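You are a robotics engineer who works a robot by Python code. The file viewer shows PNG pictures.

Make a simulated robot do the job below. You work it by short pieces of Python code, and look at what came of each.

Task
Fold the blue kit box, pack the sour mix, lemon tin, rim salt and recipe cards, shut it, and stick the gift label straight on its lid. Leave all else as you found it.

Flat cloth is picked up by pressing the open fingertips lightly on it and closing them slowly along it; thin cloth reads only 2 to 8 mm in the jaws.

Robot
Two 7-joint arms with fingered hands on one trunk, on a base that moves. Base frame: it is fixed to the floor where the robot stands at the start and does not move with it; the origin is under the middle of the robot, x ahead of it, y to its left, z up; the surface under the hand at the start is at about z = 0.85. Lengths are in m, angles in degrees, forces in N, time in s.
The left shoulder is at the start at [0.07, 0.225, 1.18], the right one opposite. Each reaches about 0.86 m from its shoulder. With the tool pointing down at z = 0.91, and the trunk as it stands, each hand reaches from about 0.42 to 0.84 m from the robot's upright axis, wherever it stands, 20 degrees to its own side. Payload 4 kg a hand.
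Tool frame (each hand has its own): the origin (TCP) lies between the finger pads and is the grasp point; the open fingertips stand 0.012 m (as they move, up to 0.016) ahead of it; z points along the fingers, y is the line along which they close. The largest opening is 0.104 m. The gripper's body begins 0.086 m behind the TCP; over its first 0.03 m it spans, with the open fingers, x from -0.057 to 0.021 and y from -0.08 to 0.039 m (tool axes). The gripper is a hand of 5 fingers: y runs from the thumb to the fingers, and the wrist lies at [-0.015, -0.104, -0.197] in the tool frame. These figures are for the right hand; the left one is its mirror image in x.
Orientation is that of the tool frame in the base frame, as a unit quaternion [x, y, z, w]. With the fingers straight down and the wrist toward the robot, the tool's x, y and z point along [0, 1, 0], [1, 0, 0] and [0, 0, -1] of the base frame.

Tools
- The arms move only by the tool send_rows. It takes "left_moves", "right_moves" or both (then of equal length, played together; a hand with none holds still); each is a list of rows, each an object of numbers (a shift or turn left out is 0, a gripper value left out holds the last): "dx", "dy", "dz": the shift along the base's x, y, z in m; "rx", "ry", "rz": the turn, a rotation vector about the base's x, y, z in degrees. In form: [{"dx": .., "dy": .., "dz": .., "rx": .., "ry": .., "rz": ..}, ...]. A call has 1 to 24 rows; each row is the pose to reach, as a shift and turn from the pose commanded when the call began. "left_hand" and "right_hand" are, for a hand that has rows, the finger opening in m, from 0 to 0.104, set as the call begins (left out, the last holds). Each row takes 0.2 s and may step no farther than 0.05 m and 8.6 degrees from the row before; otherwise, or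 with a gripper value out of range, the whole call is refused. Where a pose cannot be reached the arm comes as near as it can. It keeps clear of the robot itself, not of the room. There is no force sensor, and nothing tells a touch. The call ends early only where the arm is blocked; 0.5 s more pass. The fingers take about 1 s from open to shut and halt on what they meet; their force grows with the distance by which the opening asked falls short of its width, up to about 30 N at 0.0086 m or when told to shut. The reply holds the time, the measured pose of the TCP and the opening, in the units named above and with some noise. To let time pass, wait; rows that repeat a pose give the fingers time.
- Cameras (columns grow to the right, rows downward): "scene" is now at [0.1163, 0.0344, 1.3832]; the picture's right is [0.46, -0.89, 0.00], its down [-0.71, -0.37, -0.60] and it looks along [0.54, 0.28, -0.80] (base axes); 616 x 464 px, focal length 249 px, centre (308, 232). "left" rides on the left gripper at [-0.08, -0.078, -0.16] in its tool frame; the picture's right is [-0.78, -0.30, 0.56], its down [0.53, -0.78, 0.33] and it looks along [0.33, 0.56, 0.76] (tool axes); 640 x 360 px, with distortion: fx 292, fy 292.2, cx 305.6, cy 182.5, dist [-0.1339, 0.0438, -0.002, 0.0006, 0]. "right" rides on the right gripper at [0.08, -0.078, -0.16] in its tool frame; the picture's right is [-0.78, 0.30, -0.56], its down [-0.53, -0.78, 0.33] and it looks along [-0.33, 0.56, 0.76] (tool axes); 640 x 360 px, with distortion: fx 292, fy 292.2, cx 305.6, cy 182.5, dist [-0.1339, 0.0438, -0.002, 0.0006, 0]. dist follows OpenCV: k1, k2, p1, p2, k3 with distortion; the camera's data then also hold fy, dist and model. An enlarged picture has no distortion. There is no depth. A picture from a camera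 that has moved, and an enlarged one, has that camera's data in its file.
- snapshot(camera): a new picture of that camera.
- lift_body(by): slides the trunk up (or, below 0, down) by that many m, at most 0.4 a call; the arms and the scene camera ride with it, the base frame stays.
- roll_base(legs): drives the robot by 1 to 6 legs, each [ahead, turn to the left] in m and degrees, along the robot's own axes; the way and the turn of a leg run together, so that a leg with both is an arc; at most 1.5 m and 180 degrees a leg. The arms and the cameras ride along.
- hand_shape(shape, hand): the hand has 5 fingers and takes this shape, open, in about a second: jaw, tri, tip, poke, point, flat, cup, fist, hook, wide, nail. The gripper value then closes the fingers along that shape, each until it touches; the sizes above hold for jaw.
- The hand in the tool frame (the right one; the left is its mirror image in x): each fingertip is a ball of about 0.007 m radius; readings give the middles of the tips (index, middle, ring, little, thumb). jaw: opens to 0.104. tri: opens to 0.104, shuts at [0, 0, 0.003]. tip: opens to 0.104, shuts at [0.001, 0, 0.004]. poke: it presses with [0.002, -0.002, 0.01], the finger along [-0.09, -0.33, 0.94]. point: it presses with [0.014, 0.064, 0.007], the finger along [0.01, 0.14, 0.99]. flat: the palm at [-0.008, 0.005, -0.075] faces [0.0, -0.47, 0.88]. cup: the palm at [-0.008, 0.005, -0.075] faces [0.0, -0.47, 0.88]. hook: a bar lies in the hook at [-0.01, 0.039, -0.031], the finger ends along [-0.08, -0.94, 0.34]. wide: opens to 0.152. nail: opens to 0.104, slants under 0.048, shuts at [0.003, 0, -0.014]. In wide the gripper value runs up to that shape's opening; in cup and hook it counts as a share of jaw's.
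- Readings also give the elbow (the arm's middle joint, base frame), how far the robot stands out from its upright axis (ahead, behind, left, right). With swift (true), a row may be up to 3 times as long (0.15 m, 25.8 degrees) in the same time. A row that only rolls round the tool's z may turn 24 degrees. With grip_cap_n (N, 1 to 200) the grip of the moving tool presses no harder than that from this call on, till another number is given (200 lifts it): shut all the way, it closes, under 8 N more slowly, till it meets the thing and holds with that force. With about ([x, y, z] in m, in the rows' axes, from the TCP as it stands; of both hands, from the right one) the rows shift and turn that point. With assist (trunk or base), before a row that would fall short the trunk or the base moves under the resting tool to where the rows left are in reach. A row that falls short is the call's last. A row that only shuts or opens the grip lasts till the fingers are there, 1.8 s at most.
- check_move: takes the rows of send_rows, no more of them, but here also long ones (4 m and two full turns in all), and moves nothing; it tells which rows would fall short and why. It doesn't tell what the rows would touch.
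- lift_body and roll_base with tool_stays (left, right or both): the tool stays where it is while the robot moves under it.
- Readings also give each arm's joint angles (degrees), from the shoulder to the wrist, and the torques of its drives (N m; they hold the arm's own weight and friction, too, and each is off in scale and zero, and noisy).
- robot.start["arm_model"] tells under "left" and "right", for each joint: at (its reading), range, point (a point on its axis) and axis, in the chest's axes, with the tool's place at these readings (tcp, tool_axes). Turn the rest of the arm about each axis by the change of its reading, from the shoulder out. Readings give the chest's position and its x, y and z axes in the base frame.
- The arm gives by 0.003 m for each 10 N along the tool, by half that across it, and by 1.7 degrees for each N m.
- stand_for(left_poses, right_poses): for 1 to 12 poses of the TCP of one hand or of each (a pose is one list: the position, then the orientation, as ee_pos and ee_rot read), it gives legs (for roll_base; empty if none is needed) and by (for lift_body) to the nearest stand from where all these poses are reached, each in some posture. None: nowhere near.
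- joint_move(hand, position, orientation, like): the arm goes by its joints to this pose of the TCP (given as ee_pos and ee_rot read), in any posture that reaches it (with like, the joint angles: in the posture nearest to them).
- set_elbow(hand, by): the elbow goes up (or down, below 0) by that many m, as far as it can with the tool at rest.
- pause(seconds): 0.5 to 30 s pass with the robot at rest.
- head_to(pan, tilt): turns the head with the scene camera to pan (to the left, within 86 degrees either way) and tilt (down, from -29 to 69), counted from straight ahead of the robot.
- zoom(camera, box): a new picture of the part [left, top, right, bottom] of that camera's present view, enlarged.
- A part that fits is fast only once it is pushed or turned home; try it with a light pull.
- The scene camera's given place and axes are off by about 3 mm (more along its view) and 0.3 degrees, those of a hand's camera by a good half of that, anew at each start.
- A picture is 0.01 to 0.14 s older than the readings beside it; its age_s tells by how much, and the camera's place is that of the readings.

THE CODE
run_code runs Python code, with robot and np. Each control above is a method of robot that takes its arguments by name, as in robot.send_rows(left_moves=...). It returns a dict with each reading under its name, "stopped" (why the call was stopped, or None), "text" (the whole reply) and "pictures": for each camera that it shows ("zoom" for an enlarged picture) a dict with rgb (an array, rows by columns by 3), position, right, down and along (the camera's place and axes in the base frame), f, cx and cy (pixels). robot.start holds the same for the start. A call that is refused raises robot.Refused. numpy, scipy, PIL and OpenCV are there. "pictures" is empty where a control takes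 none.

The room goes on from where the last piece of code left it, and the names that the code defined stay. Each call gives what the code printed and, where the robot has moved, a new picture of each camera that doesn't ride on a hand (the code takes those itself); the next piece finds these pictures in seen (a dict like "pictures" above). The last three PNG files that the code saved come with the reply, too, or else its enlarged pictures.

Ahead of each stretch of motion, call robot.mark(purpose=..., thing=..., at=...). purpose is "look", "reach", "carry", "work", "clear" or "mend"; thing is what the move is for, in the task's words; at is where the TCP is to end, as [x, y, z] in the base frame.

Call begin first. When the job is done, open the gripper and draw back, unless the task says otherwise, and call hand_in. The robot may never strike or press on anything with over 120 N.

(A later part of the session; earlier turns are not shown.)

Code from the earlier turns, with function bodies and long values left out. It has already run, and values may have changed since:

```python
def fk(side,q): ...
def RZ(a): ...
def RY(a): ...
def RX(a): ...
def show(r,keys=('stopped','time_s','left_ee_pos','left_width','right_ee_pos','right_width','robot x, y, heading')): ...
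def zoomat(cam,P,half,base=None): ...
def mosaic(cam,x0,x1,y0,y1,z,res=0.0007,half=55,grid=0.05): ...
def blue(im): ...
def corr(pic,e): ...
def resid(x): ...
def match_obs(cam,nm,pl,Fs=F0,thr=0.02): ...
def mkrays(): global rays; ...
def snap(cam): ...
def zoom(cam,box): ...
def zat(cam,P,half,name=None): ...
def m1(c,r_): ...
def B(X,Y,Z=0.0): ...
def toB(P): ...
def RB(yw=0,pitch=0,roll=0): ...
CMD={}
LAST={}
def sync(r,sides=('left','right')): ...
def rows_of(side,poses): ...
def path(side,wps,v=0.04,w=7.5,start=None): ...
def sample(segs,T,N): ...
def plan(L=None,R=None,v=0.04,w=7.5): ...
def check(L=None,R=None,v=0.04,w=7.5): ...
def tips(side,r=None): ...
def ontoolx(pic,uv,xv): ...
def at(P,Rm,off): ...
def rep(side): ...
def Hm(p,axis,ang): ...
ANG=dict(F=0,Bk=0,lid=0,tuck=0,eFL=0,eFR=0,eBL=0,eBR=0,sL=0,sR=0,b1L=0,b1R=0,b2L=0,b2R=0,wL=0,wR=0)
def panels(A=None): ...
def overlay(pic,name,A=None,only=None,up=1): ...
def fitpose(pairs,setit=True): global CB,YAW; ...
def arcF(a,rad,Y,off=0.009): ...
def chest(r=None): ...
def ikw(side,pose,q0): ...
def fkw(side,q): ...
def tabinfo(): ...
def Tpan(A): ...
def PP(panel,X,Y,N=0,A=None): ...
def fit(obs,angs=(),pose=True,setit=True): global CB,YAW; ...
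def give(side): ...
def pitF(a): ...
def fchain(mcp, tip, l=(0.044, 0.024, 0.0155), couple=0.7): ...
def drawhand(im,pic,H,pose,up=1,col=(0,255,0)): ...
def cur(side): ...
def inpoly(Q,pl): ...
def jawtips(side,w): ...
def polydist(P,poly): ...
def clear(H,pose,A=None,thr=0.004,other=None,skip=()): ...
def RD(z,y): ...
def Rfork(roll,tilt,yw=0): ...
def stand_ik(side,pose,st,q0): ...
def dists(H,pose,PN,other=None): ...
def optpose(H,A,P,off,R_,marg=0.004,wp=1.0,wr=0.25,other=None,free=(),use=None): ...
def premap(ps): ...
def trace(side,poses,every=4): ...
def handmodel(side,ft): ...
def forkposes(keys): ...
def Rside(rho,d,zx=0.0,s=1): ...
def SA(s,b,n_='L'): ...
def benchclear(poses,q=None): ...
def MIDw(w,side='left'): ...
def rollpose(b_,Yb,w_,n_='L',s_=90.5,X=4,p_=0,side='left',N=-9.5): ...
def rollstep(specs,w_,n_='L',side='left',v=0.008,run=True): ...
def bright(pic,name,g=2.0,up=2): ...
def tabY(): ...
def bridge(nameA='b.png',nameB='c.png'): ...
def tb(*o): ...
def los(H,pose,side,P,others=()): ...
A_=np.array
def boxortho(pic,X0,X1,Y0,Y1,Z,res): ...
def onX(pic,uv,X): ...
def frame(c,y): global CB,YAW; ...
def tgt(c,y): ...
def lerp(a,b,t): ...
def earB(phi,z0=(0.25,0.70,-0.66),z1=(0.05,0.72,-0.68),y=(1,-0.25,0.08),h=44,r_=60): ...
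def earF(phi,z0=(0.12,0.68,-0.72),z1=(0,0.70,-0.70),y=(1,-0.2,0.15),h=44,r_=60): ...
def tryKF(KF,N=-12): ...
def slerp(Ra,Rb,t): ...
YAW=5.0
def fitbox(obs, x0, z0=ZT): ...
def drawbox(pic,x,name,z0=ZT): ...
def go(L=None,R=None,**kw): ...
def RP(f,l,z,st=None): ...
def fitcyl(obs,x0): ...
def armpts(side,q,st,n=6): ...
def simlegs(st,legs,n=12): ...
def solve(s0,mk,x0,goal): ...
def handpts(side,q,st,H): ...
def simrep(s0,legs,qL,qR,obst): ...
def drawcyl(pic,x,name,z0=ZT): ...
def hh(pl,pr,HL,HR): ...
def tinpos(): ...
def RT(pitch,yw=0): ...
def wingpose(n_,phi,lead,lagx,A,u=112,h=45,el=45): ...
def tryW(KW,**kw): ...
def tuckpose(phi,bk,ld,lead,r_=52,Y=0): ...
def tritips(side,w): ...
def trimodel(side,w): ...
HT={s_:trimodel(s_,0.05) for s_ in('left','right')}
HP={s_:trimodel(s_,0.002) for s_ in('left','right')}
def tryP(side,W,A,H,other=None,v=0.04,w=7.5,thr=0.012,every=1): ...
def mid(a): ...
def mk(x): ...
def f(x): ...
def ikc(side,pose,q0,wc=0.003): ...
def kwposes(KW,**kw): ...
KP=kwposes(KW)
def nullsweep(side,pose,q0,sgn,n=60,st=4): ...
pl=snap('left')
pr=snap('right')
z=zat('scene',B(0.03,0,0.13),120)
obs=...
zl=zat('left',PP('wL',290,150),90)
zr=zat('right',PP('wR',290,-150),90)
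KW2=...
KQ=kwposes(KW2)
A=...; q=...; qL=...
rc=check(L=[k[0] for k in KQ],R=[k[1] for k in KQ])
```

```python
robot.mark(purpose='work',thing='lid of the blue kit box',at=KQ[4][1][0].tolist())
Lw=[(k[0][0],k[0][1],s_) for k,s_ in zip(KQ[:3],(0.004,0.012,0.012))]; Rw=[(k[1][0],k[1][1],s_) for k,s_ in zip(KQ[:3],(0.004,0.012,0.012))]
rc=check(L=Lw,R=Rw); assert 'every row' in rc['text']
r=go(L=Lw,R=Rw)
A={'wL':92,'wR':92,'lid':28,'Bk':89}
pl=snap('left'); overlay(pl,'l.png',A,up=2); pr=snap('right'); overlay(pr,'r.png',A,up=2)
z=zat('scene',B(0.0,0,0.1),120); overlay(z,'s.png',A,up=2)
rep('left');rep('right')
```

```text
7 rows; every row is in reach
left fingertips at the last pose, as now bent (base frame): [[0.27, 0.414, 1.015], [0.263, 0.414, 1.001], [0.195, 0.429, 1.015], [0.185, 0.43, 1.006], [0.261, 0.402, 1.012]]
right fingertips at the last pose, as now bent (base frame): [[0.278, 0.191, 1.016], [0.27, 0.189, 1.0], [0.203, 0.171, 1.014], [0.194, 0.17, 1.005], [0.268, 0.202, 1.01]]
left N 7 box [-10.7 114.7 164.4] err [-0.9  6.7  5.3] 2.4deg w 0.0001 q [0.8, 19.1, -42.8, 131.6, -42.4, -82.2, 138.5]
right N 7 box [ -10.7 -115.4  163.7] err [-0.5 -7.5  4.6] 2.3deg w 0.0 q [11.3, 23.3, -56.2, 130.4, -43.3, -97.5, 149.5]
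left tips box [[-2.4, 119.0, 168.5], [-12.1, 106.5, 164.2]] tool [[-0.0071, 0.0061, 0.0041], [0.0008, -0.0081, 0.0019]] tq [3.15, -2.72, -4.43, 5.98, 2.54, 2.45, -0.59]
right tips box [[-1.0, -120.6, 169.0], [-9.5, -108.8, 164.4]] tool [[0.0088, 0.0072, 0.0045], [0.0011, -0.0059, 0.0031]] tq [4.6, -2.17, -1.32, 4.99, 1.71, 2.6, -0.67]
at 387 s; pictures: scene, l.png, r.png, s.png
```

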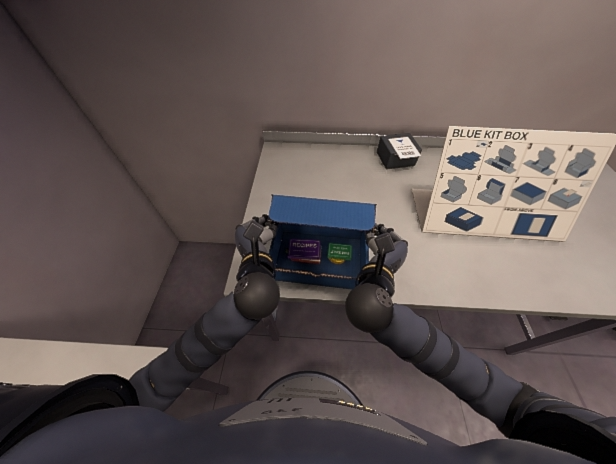

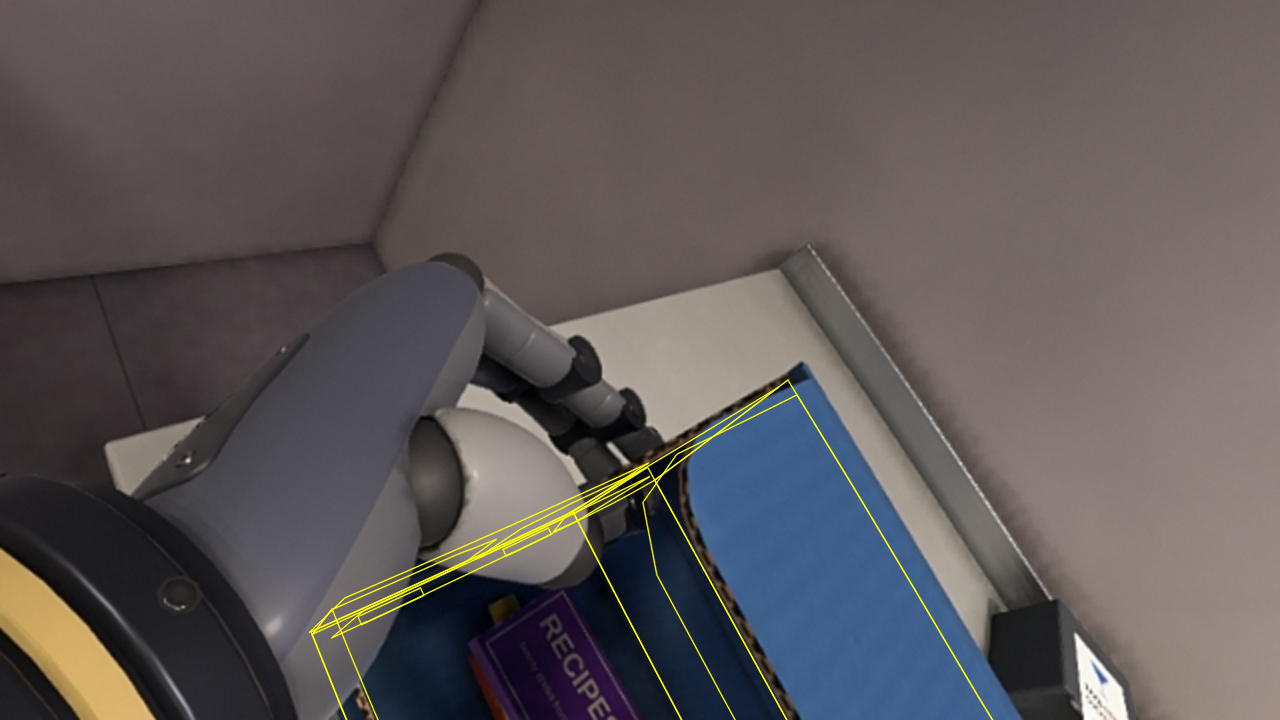

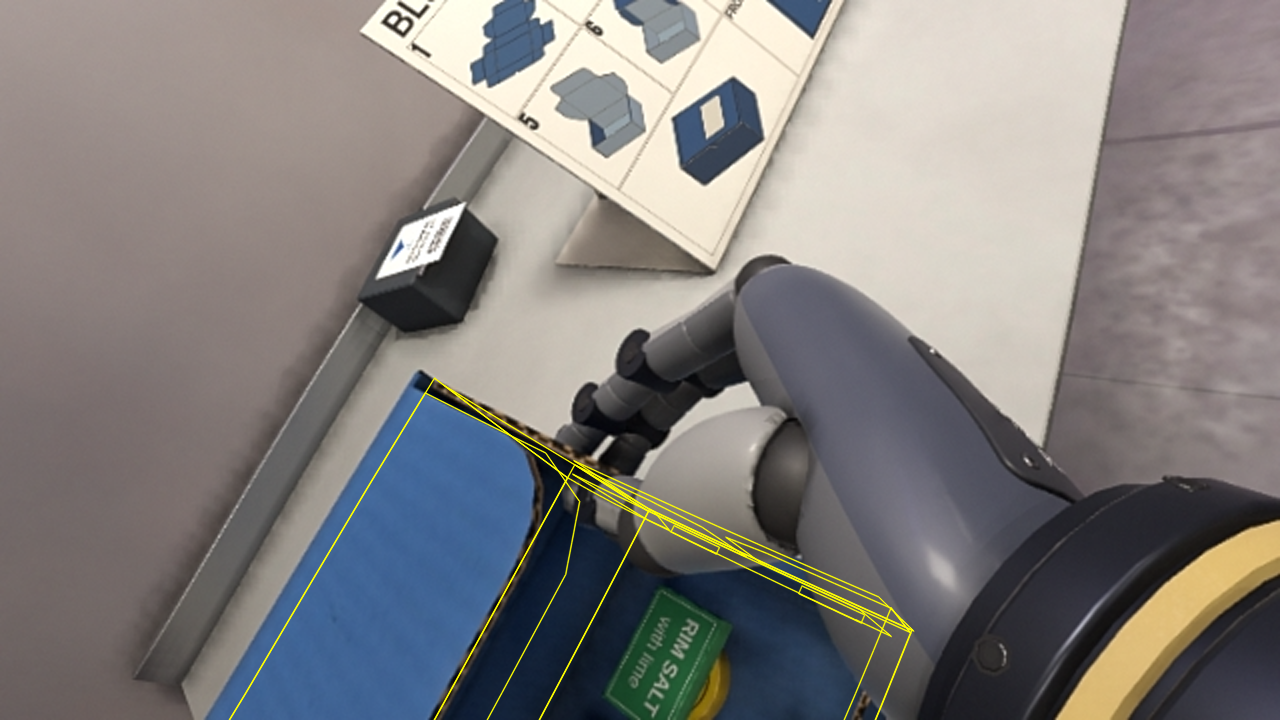

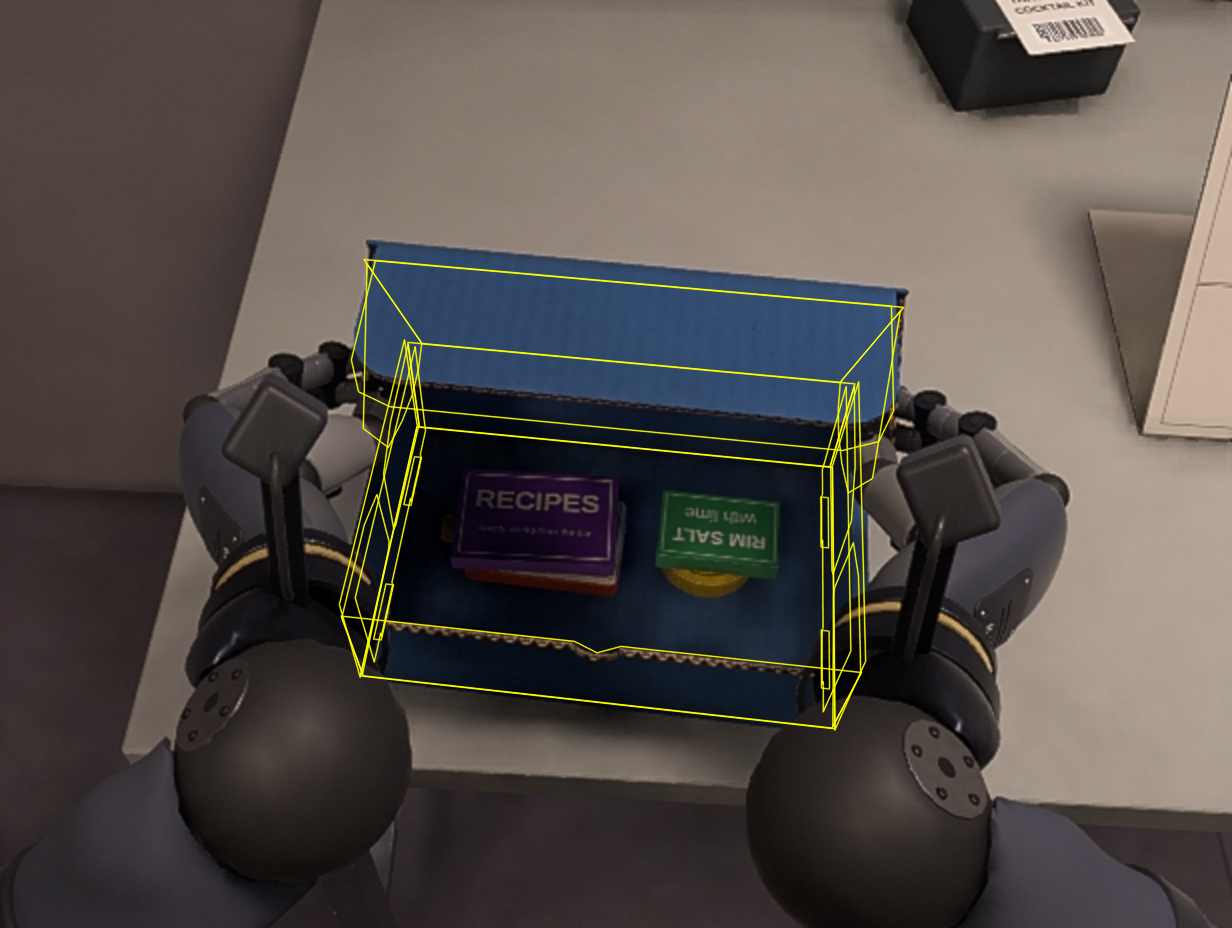

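```python
KW3=[(101,-11,23,89,39,58),(100,-10,23,89,46,58)]
KQ3=kwposes(KW3)
Lw=[k[0] for k in KQ3]; Rw=[k[1] for k in KQ3]
rc=check(L=Lw,R=Rw,v=0.012); assert 'every row' in rc['text']
r=go(L=Lw,R=Rw,v=0.012)
A={'wL':92,'wR':92,'lid':43,'Bk':89,'tuck':66}
pl=snap('left'); overlay(pl,'l.png',A,up=2); pr=snap('right'); overlay(pr,'r.png',A,up=2)
z=zat('scene',B(0.0,0,0.1),120); overlay(z,'s.png',A,up=2)
rep('left');rep('right')
```

```text
4 rows; every row is in reach
left fingertips at the last pose, as now bent (base frame): [[0.249, 0.415, 0.985], [0.245, 0.416, 0.969], [0.175, 0.43, 0.968], [0.167, 0.431, 0.958], [0.24, 0.402, 0.979]]
right fingertips at the last pose, as now bent (base frame): [[0.257, 0.189, 0.985], [0.254, 0.188, 0.97], [0.184, 0.17, 0.968], [0.176, 0.169, 0.957], [0.249, 0.2, 0.979]]
left N 4 box [-34.3 114.4 132. ] err [-3.9  5.6  5.5] 2.4deg w 0.0 q [-7.4, 23.5, -46.7, 124.1, -62.7, -69.4, 160.1]
right N 4 box [ -31.9 -114.5  132.4] err [-1.2 -5.8  5.9] 2.4deg w 0.0002 q [2.0, 25.4, -59.6, 122.4, -63.2, -85.9, 165.1]
left tips box [[-27.0, 118.7, 137.7], [-35.6, 106.2, 131.5]] tool [[-0.0071, 0.0061, 0.0041], [0.0008, -0.0081, 0.0019]] tq [2.25, -1.28, -2.85, 5.95, 0.67, 2.79, -0.48]
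right tips box [[-23.5, -119.6, 139.7], [-30.9, -107.9, 133.3]] tool [[0.0088, 0.0072, 0.0045], [0.0011, -0.0059, 0.0031]] tq [2.47, -1.48, -1.67, 4.28, 1.55, 2.54, -0.62]
at 388 s; pictures: scene, l.png, r.png, s.png
```

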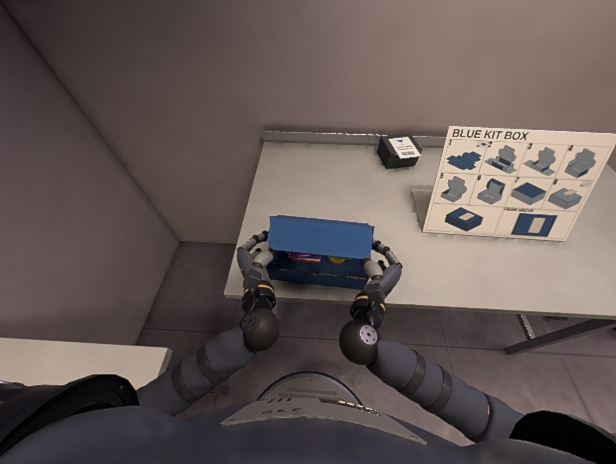

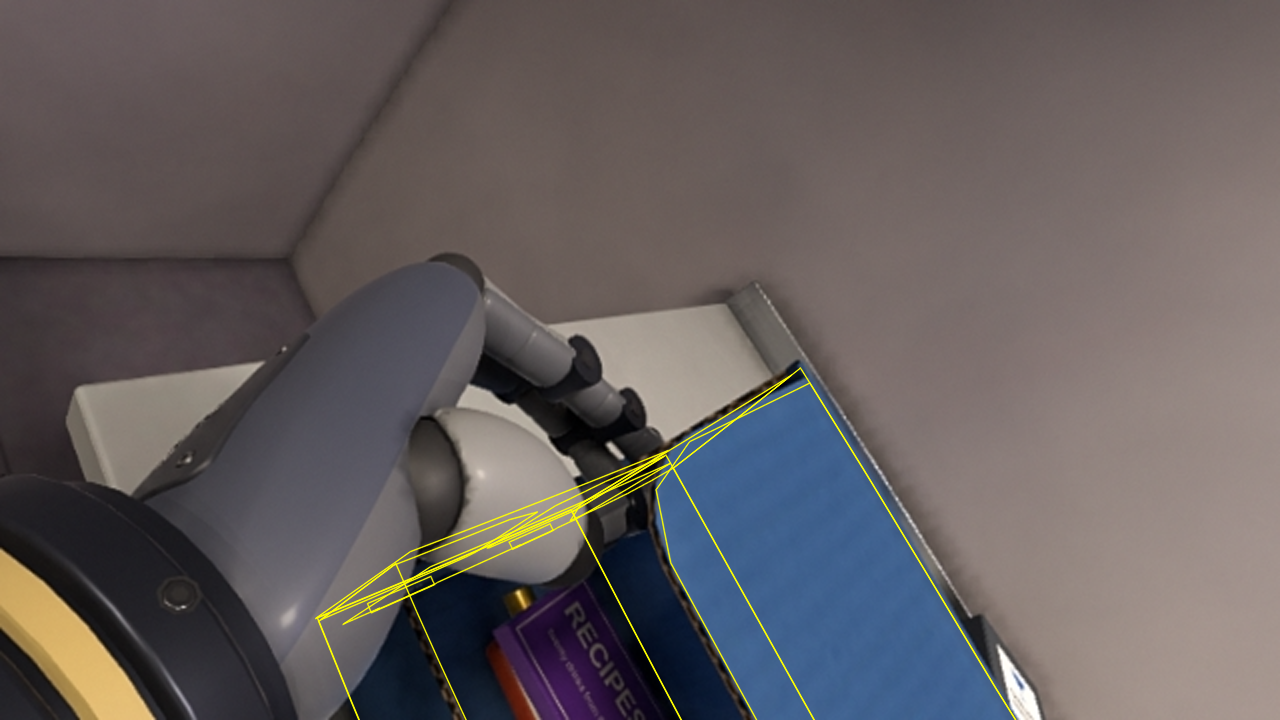

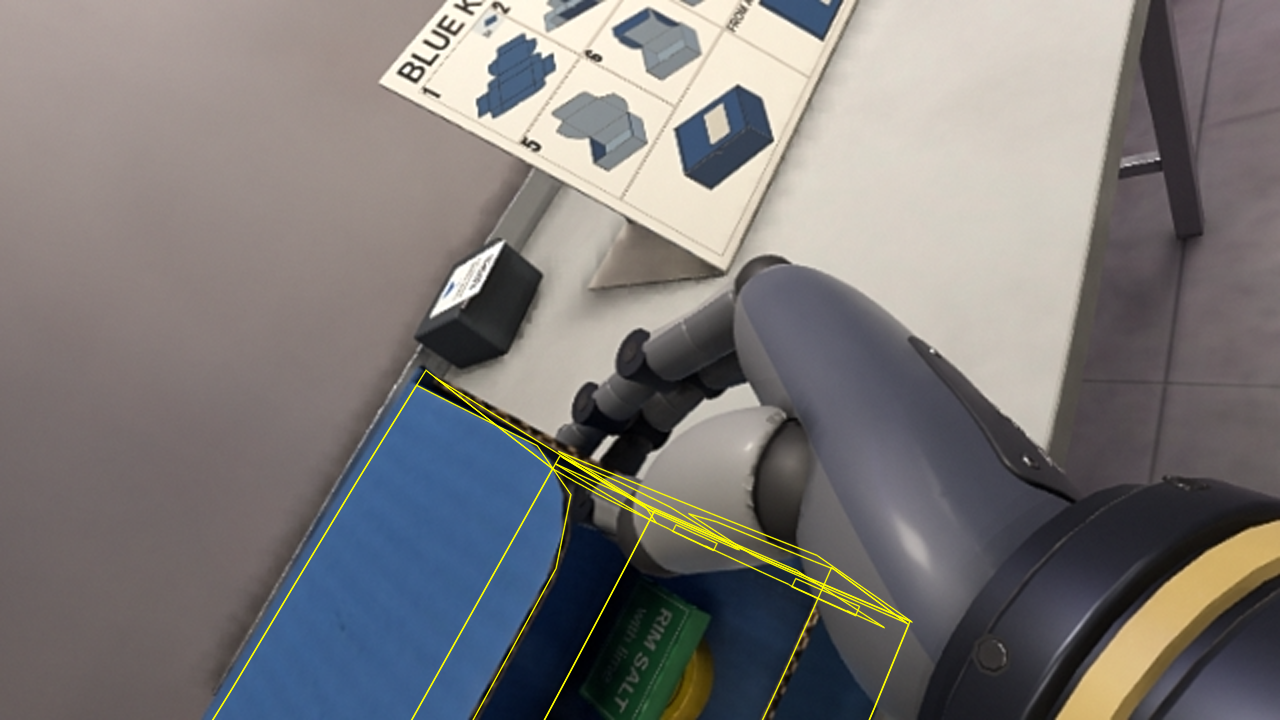

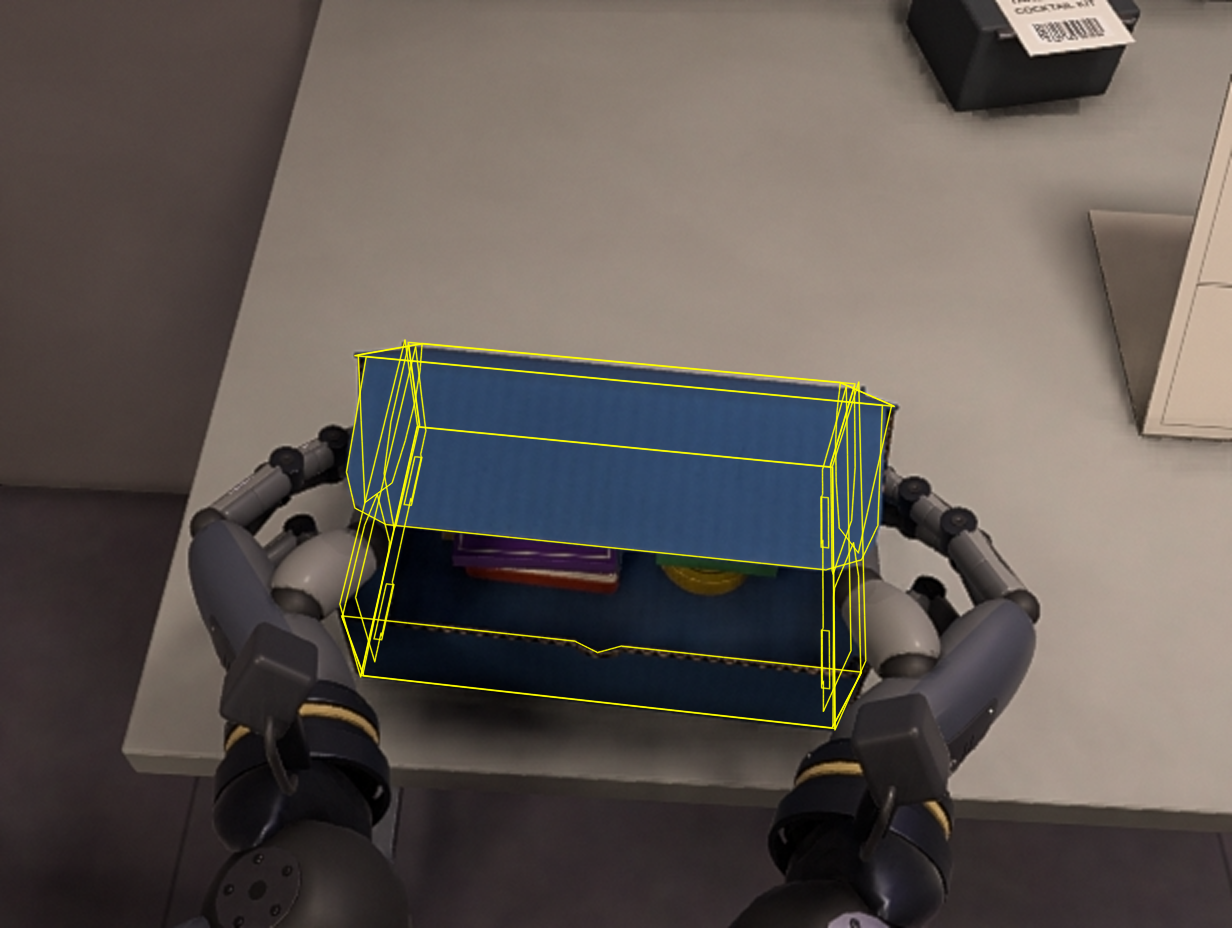

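```python
KW4=[(92,-3,23,89,42,57),(91,-2,23,88,35,55)]
KQ4=kwposes(KW4)
Lw=[k[0] for k in KQ4]; Rw=[k[1] for k in KQ4]
rc=check(L=Lw,R=Rw,v=0.008); assert 'every row' in rc['text']
r=go(L=Lw,R=Rw,v=0.008)
A={'wL':88,'wR':88,'lid':35,'Bk':88,'tuck':66}
z=zat('scene',B(0.0,0,0.1),120); overlay(z,'s.png',A,up=2)
rep('left');rep('right')
```

```text
4 rows; every row is in reach
left fingertips at the last pose, as now bent (base frame): [[0.263, 0.422, 1.006], [0.258, 0.423, 0.989], [0.188, 0.438, 1.001], [0.178, 0.439, 0.992], [0.253, 0.41, 1.001]]
right fingertips at the last pose, as now bent (base frame): [[0.271, 0.182, 1.006], [0.265, 0.181, 0.989], [0.197, 0.162, 1.0], [0.187, 0.161, 0.991], [0.262, 0.193, 1.001]]
left N 4 box [-19.6 118.7 152.6] err [-2.5  2.8  4. ] 1.4deg w 0.0 q [-2.6, 22.5, -43.1, 131.1, -45.2, -76.4, 143.1]
right N 4 box [ -18.7 -119.3  151.6] err [-1.4 -3.6  3. ] 2.0deg w 0.0003 q [5.2, 24.1, -54.4, 129.5, -48.8, -90.3, 151.2]
left tips box [[-12.2, 121.1, 157.9], [-21.7, 108.3, 152.4]] tool [[-0.0076, 0.0043, 0.0037], [0.0008, -0.0103, 0.0022]] tq [5.36, -0.81, -0.09, 6.71, 0.21, 1.61, -0.01]
right tips box [[-11.0, -123.5, 159.0], [-17.9, -112.4, 152.8]] tool [[0.0096, 0.0056, 0.0026], [0.0015, -0.0063, 0.0029]] tq [4.47, -0.07, 0.82, 5.05, 0.56, 0.83, -0.28]
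at 389 s; pictures: scene, s.png
```

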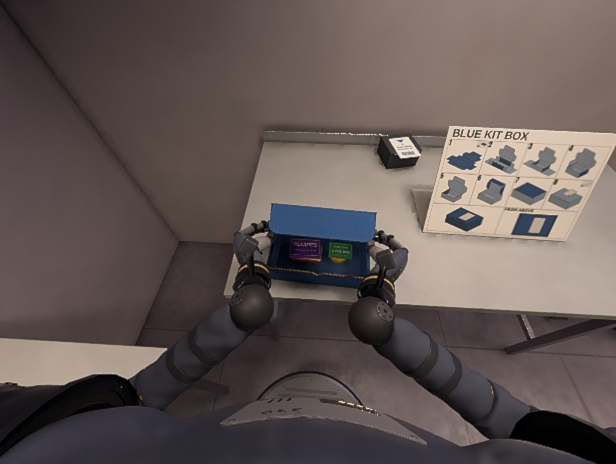

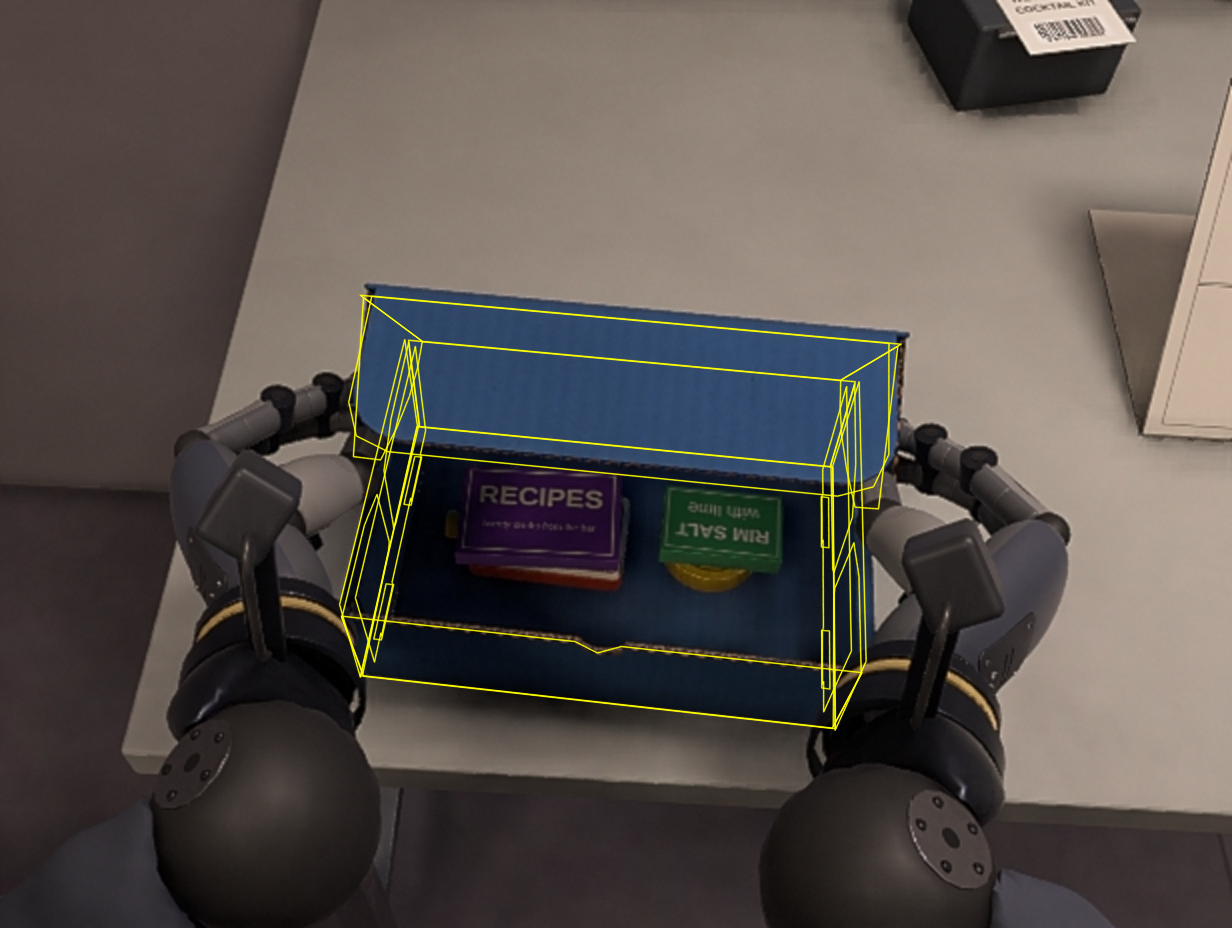

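```python
KQ5=kwposes([(86,2,23,88,31,53)])
r=go(L=[KQ5[0][0]],R=[KQ5[0][1]],v=0.005)
rep('left');rep('right')
eL=toB(r['left_ee_pos'])-toB(CMD['left'][0]); eR=toB(r['right_ee_pos'])-toB(CMD['right'][0]); print(np.round(eL*1000,1),np.round(eR*1000,1))
A={'wL':86,'wR':86,'lid':30,'Bk':88,'tuck':66}
z=zat('scene',B(0.0,0,0.1),120); overlay(z,'s.png',A,up=2)
```

```text
left N 2 box [-13.2 119.7 157.9] err [-1.2 -0.1  2.4] 1.1deg w 0.0 q [-0.1, 22.6, -42.4, 132.2, -40.1, -79.4, 139.0]
right N 2 box [ -11.1 -120.2  156.9] err [ 0.8 -0.4  1.4] 1.2deg w 0.0 q [7.3, 25.0, -53.5, 130.9, -44.0, -91.4, 148.3]
left tips box [[-4.0, 120.3, 167.0], [-13.4, 108.7, 159.2]] tool [[-0.012, 0.0027, 0.004], [-0.0014, -0.0104, 0.0036]] tq [6.38, 0.42, 2.22, 7.27, -1.02, 0.99, -0.15]
right tips box [[-2.1, -124.2, 162.2], [-10.4, -113.3, 158.0]] tool [[0.0083, 0.0063, 0.004], [0.0015, -0.0063, 0.0029]] tq [5.75, 0.29, 2.37, 5.17, -0.33, 0.49, -0.16]
[-1.2 -0.1  2.4] [ 0.8 -0.5  1.4]
at 390 s; pictures: scene, s.png
```

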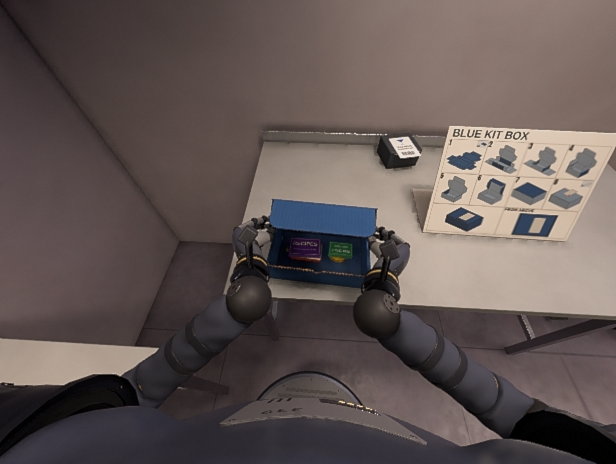

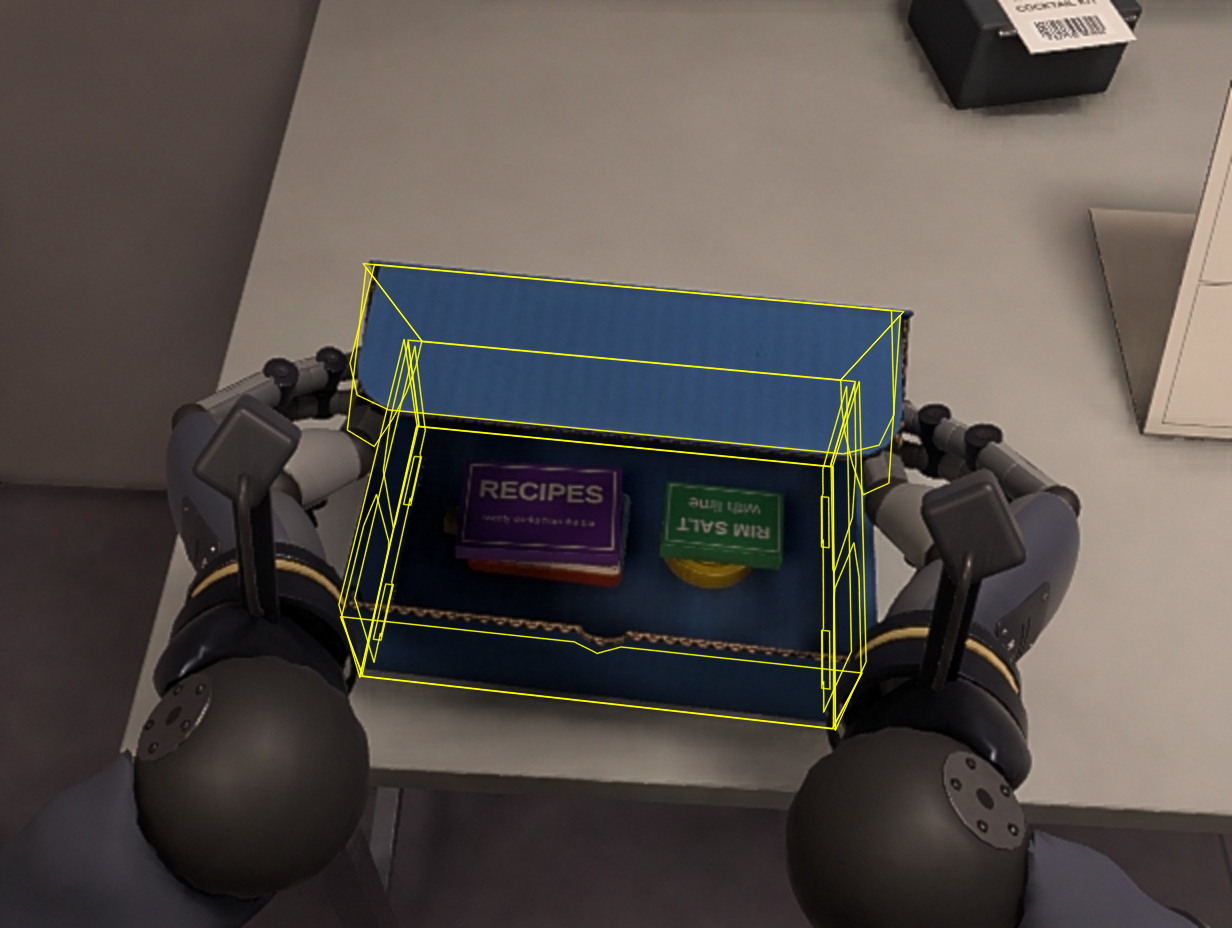

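```python
robot.mark(purpose='clear',thing='wings of the lid',at=CMD['right'][0].tolist())
r=go(L=[CMD['left']],R=[CMD['right']],lh=0.04,rh=0.04)
A={'wL':86,'wR':86,'lid':30,'Bk':88,'tuck':66}
z=zat('scene',B(0.0,0,0.1),120); overlay(z,'s.png',A,up=2)
pl=snap('left'); overlay(pl,'l.png',A,up=2); pr=snap('right'); overlay(pr,'r.png',A,up=2)
rep('left');rep('right')
```

```text
left N 1 box [-13.2 120.  158.1] err [-1.2  0.2  2.6] 0.1deg w 0.0411 q [-0.3, 23.6, -42.0, 132.6, -38.9, -78.2, 139.2]
right N 1 box [ -11.1 -120.1  153.7] err [ 0.8 -0.3 -1.8] 0.2deg w 0.0395 q [7.2, 25.5, -53.2, 131.3, -42.5, -90.7, 148.1]
left tips box [[4.7, 142.5, 161.1], [-22.2, 93.1, 161.0]] tool [[-0.0093, 0.027, 0.0044], [0.0002, -0.0284, 0.0025]] tq [5.5, 1.15, 2.09, 6.43, -0.94, 0.62, -0.03]
right tips box [[6.5, -142.8, 156.4], [-19.4, -93.0, 156.8]] tool [[0.009, 0.027, 0.0043], [0.0002, -0.0284, 0.0031]] tq [5.44, 1.96, 2.83, 5.59, -1.1, 0.4, -0.15]
at 392 s; pictures: scene, s.png, l.png, r.png
```

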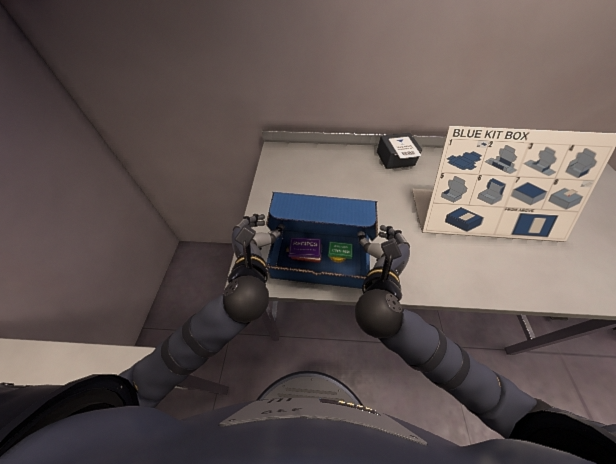

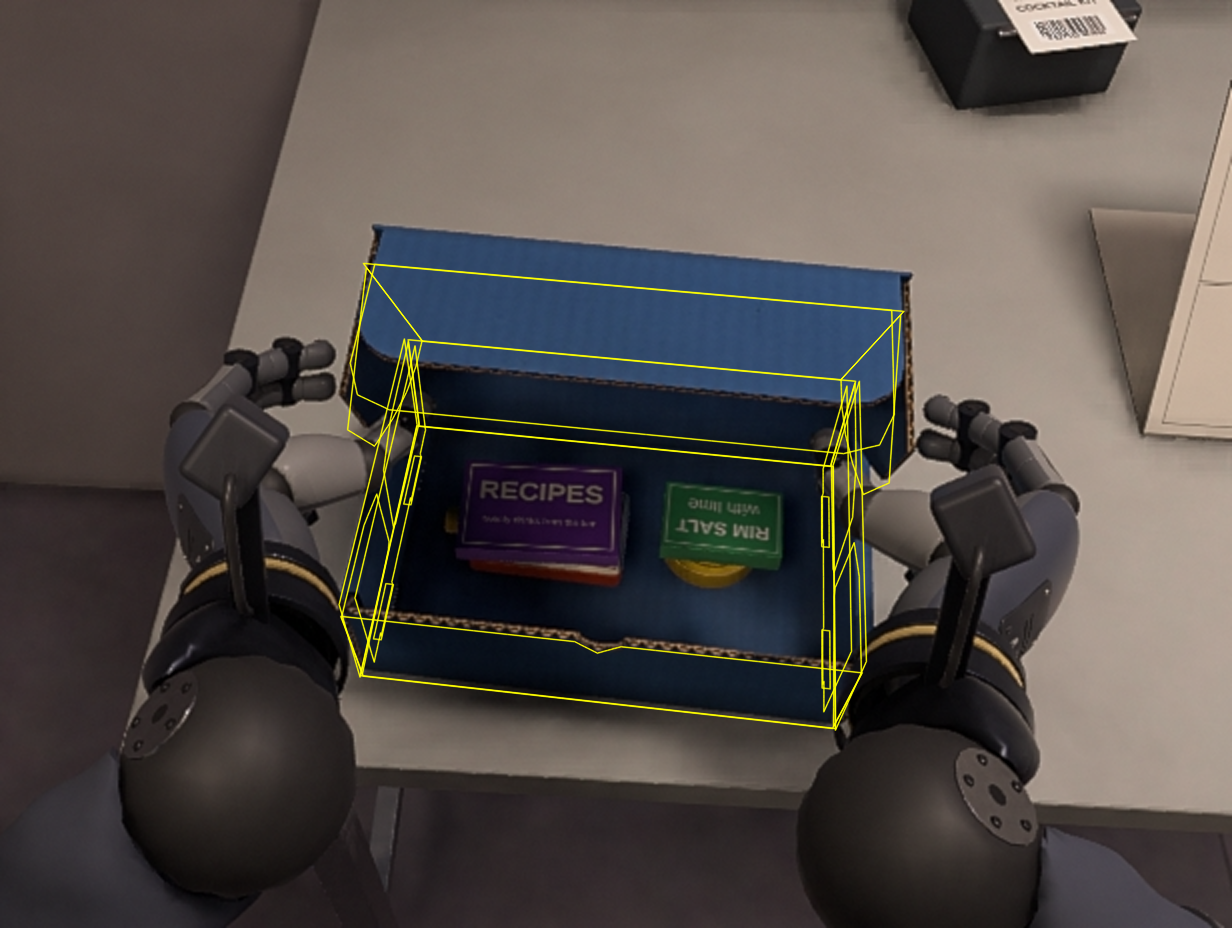

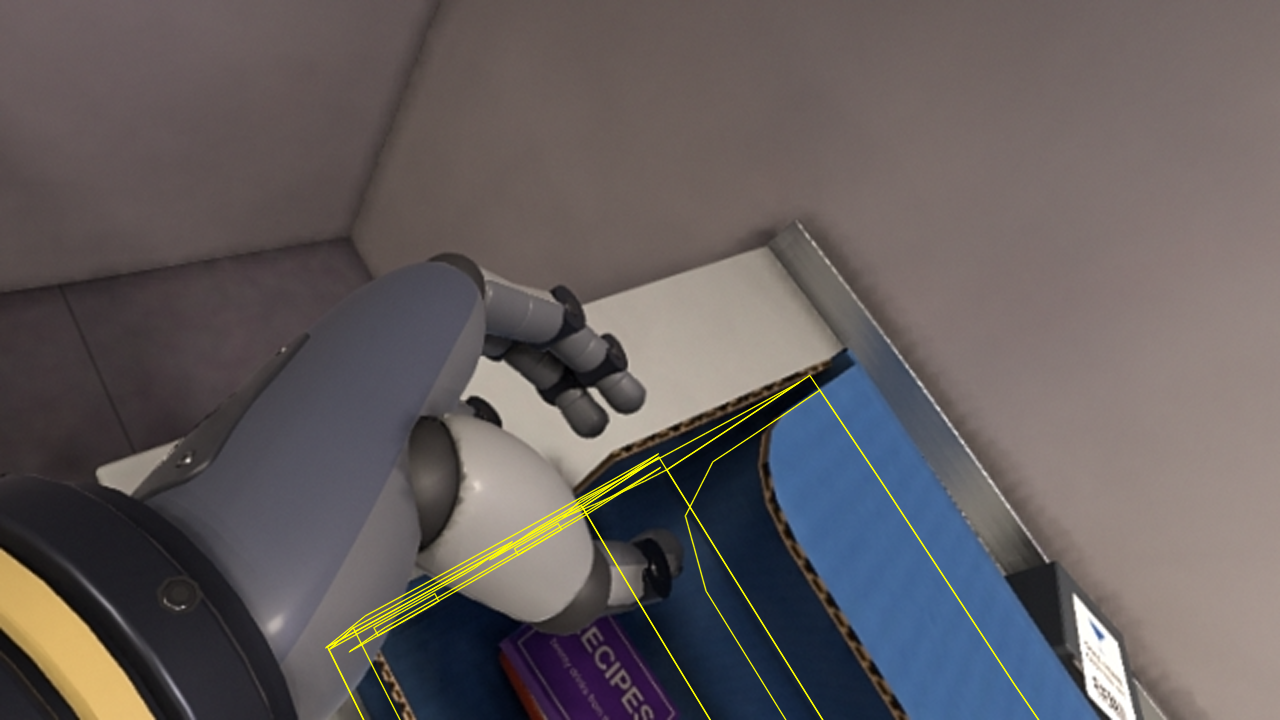

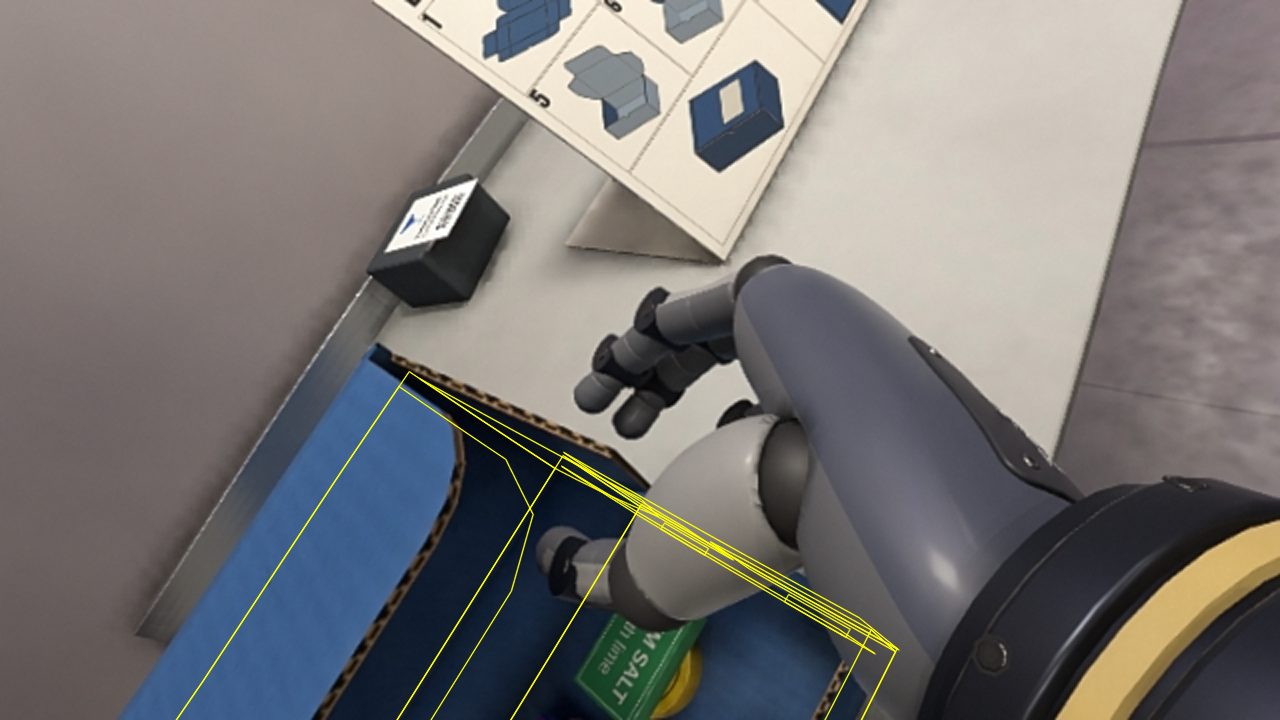

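```python
ANG.update(wL=84,wR=84,lid=26,Bk=86,tuck=66)
obs=[(pl,A_([846,351])/2,'lid',(320,115)),(pr,A_([376,346])/2,'lid',(320,-115)),
(z,A_([364,672])/2,'base',(-82.2,124.5)),(z,A_([838,723])/2,'base',(-82.2,-124.5)),(z,A_([374,227])/2,'lid',(320,115)),(z,A_([911,274])/2,'lid',(320,-115)),
(z,A_([392,362])/2,'tuck',(392.6,90)),(z,A_([866,404])/2,'tuck',(392.6,-90)),(pl,A_([781,522])/2,'tuck',(392.6,90)),(pr,A_([443,524])/2,'tuck',(392.6,-90)),
(z,A_([344,394])/2,'wL',(289.3,184)),(z,A_([911,449])/2,'wR',(289.3,-184)),(pl,A_([614,457])/2,'wL',(289.3,184)),(pr,A_([609,452])/2,'wR',(289.3,-184)),
(z,A_([600,646])/2,'F',(-149,0))]
fit(obs,('lid','tuck','wL','wR','F'),pose=True)
overlay(z,'s.png',up=2)
z1=zat('scene',B(0.05,-0.118,0.09),30); bright(z1,'a.png',2.2,1.5)
z2=zat('scene',B(0.05,0.118,0.09),30); bright(z2,'b.png',2.2,1.5)
```

```text
pose [0.2784 0.3014 1.4173] {'lid': np.float64(27.4), 'tuck': np.float64(66.0), 'wL': np.float64(81.1), 'wR': np.float64(80.9), 'F': np.float64(87.2)} res [ 0.2  2.   0.6 -0.3 -0.  -0.3 -0.3  0.8 -0.3  0.2 -1.4  0.1  2.3 -0.6
 -6.  -0.2  1.7  4.1 -1.6  0.7 -1.3 -0.2 -0.7 -0.2  0.9  1.   0.  -0.8
  0.3  0. ]
at 392 s; pictures: s.png, a.png, b.png
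```

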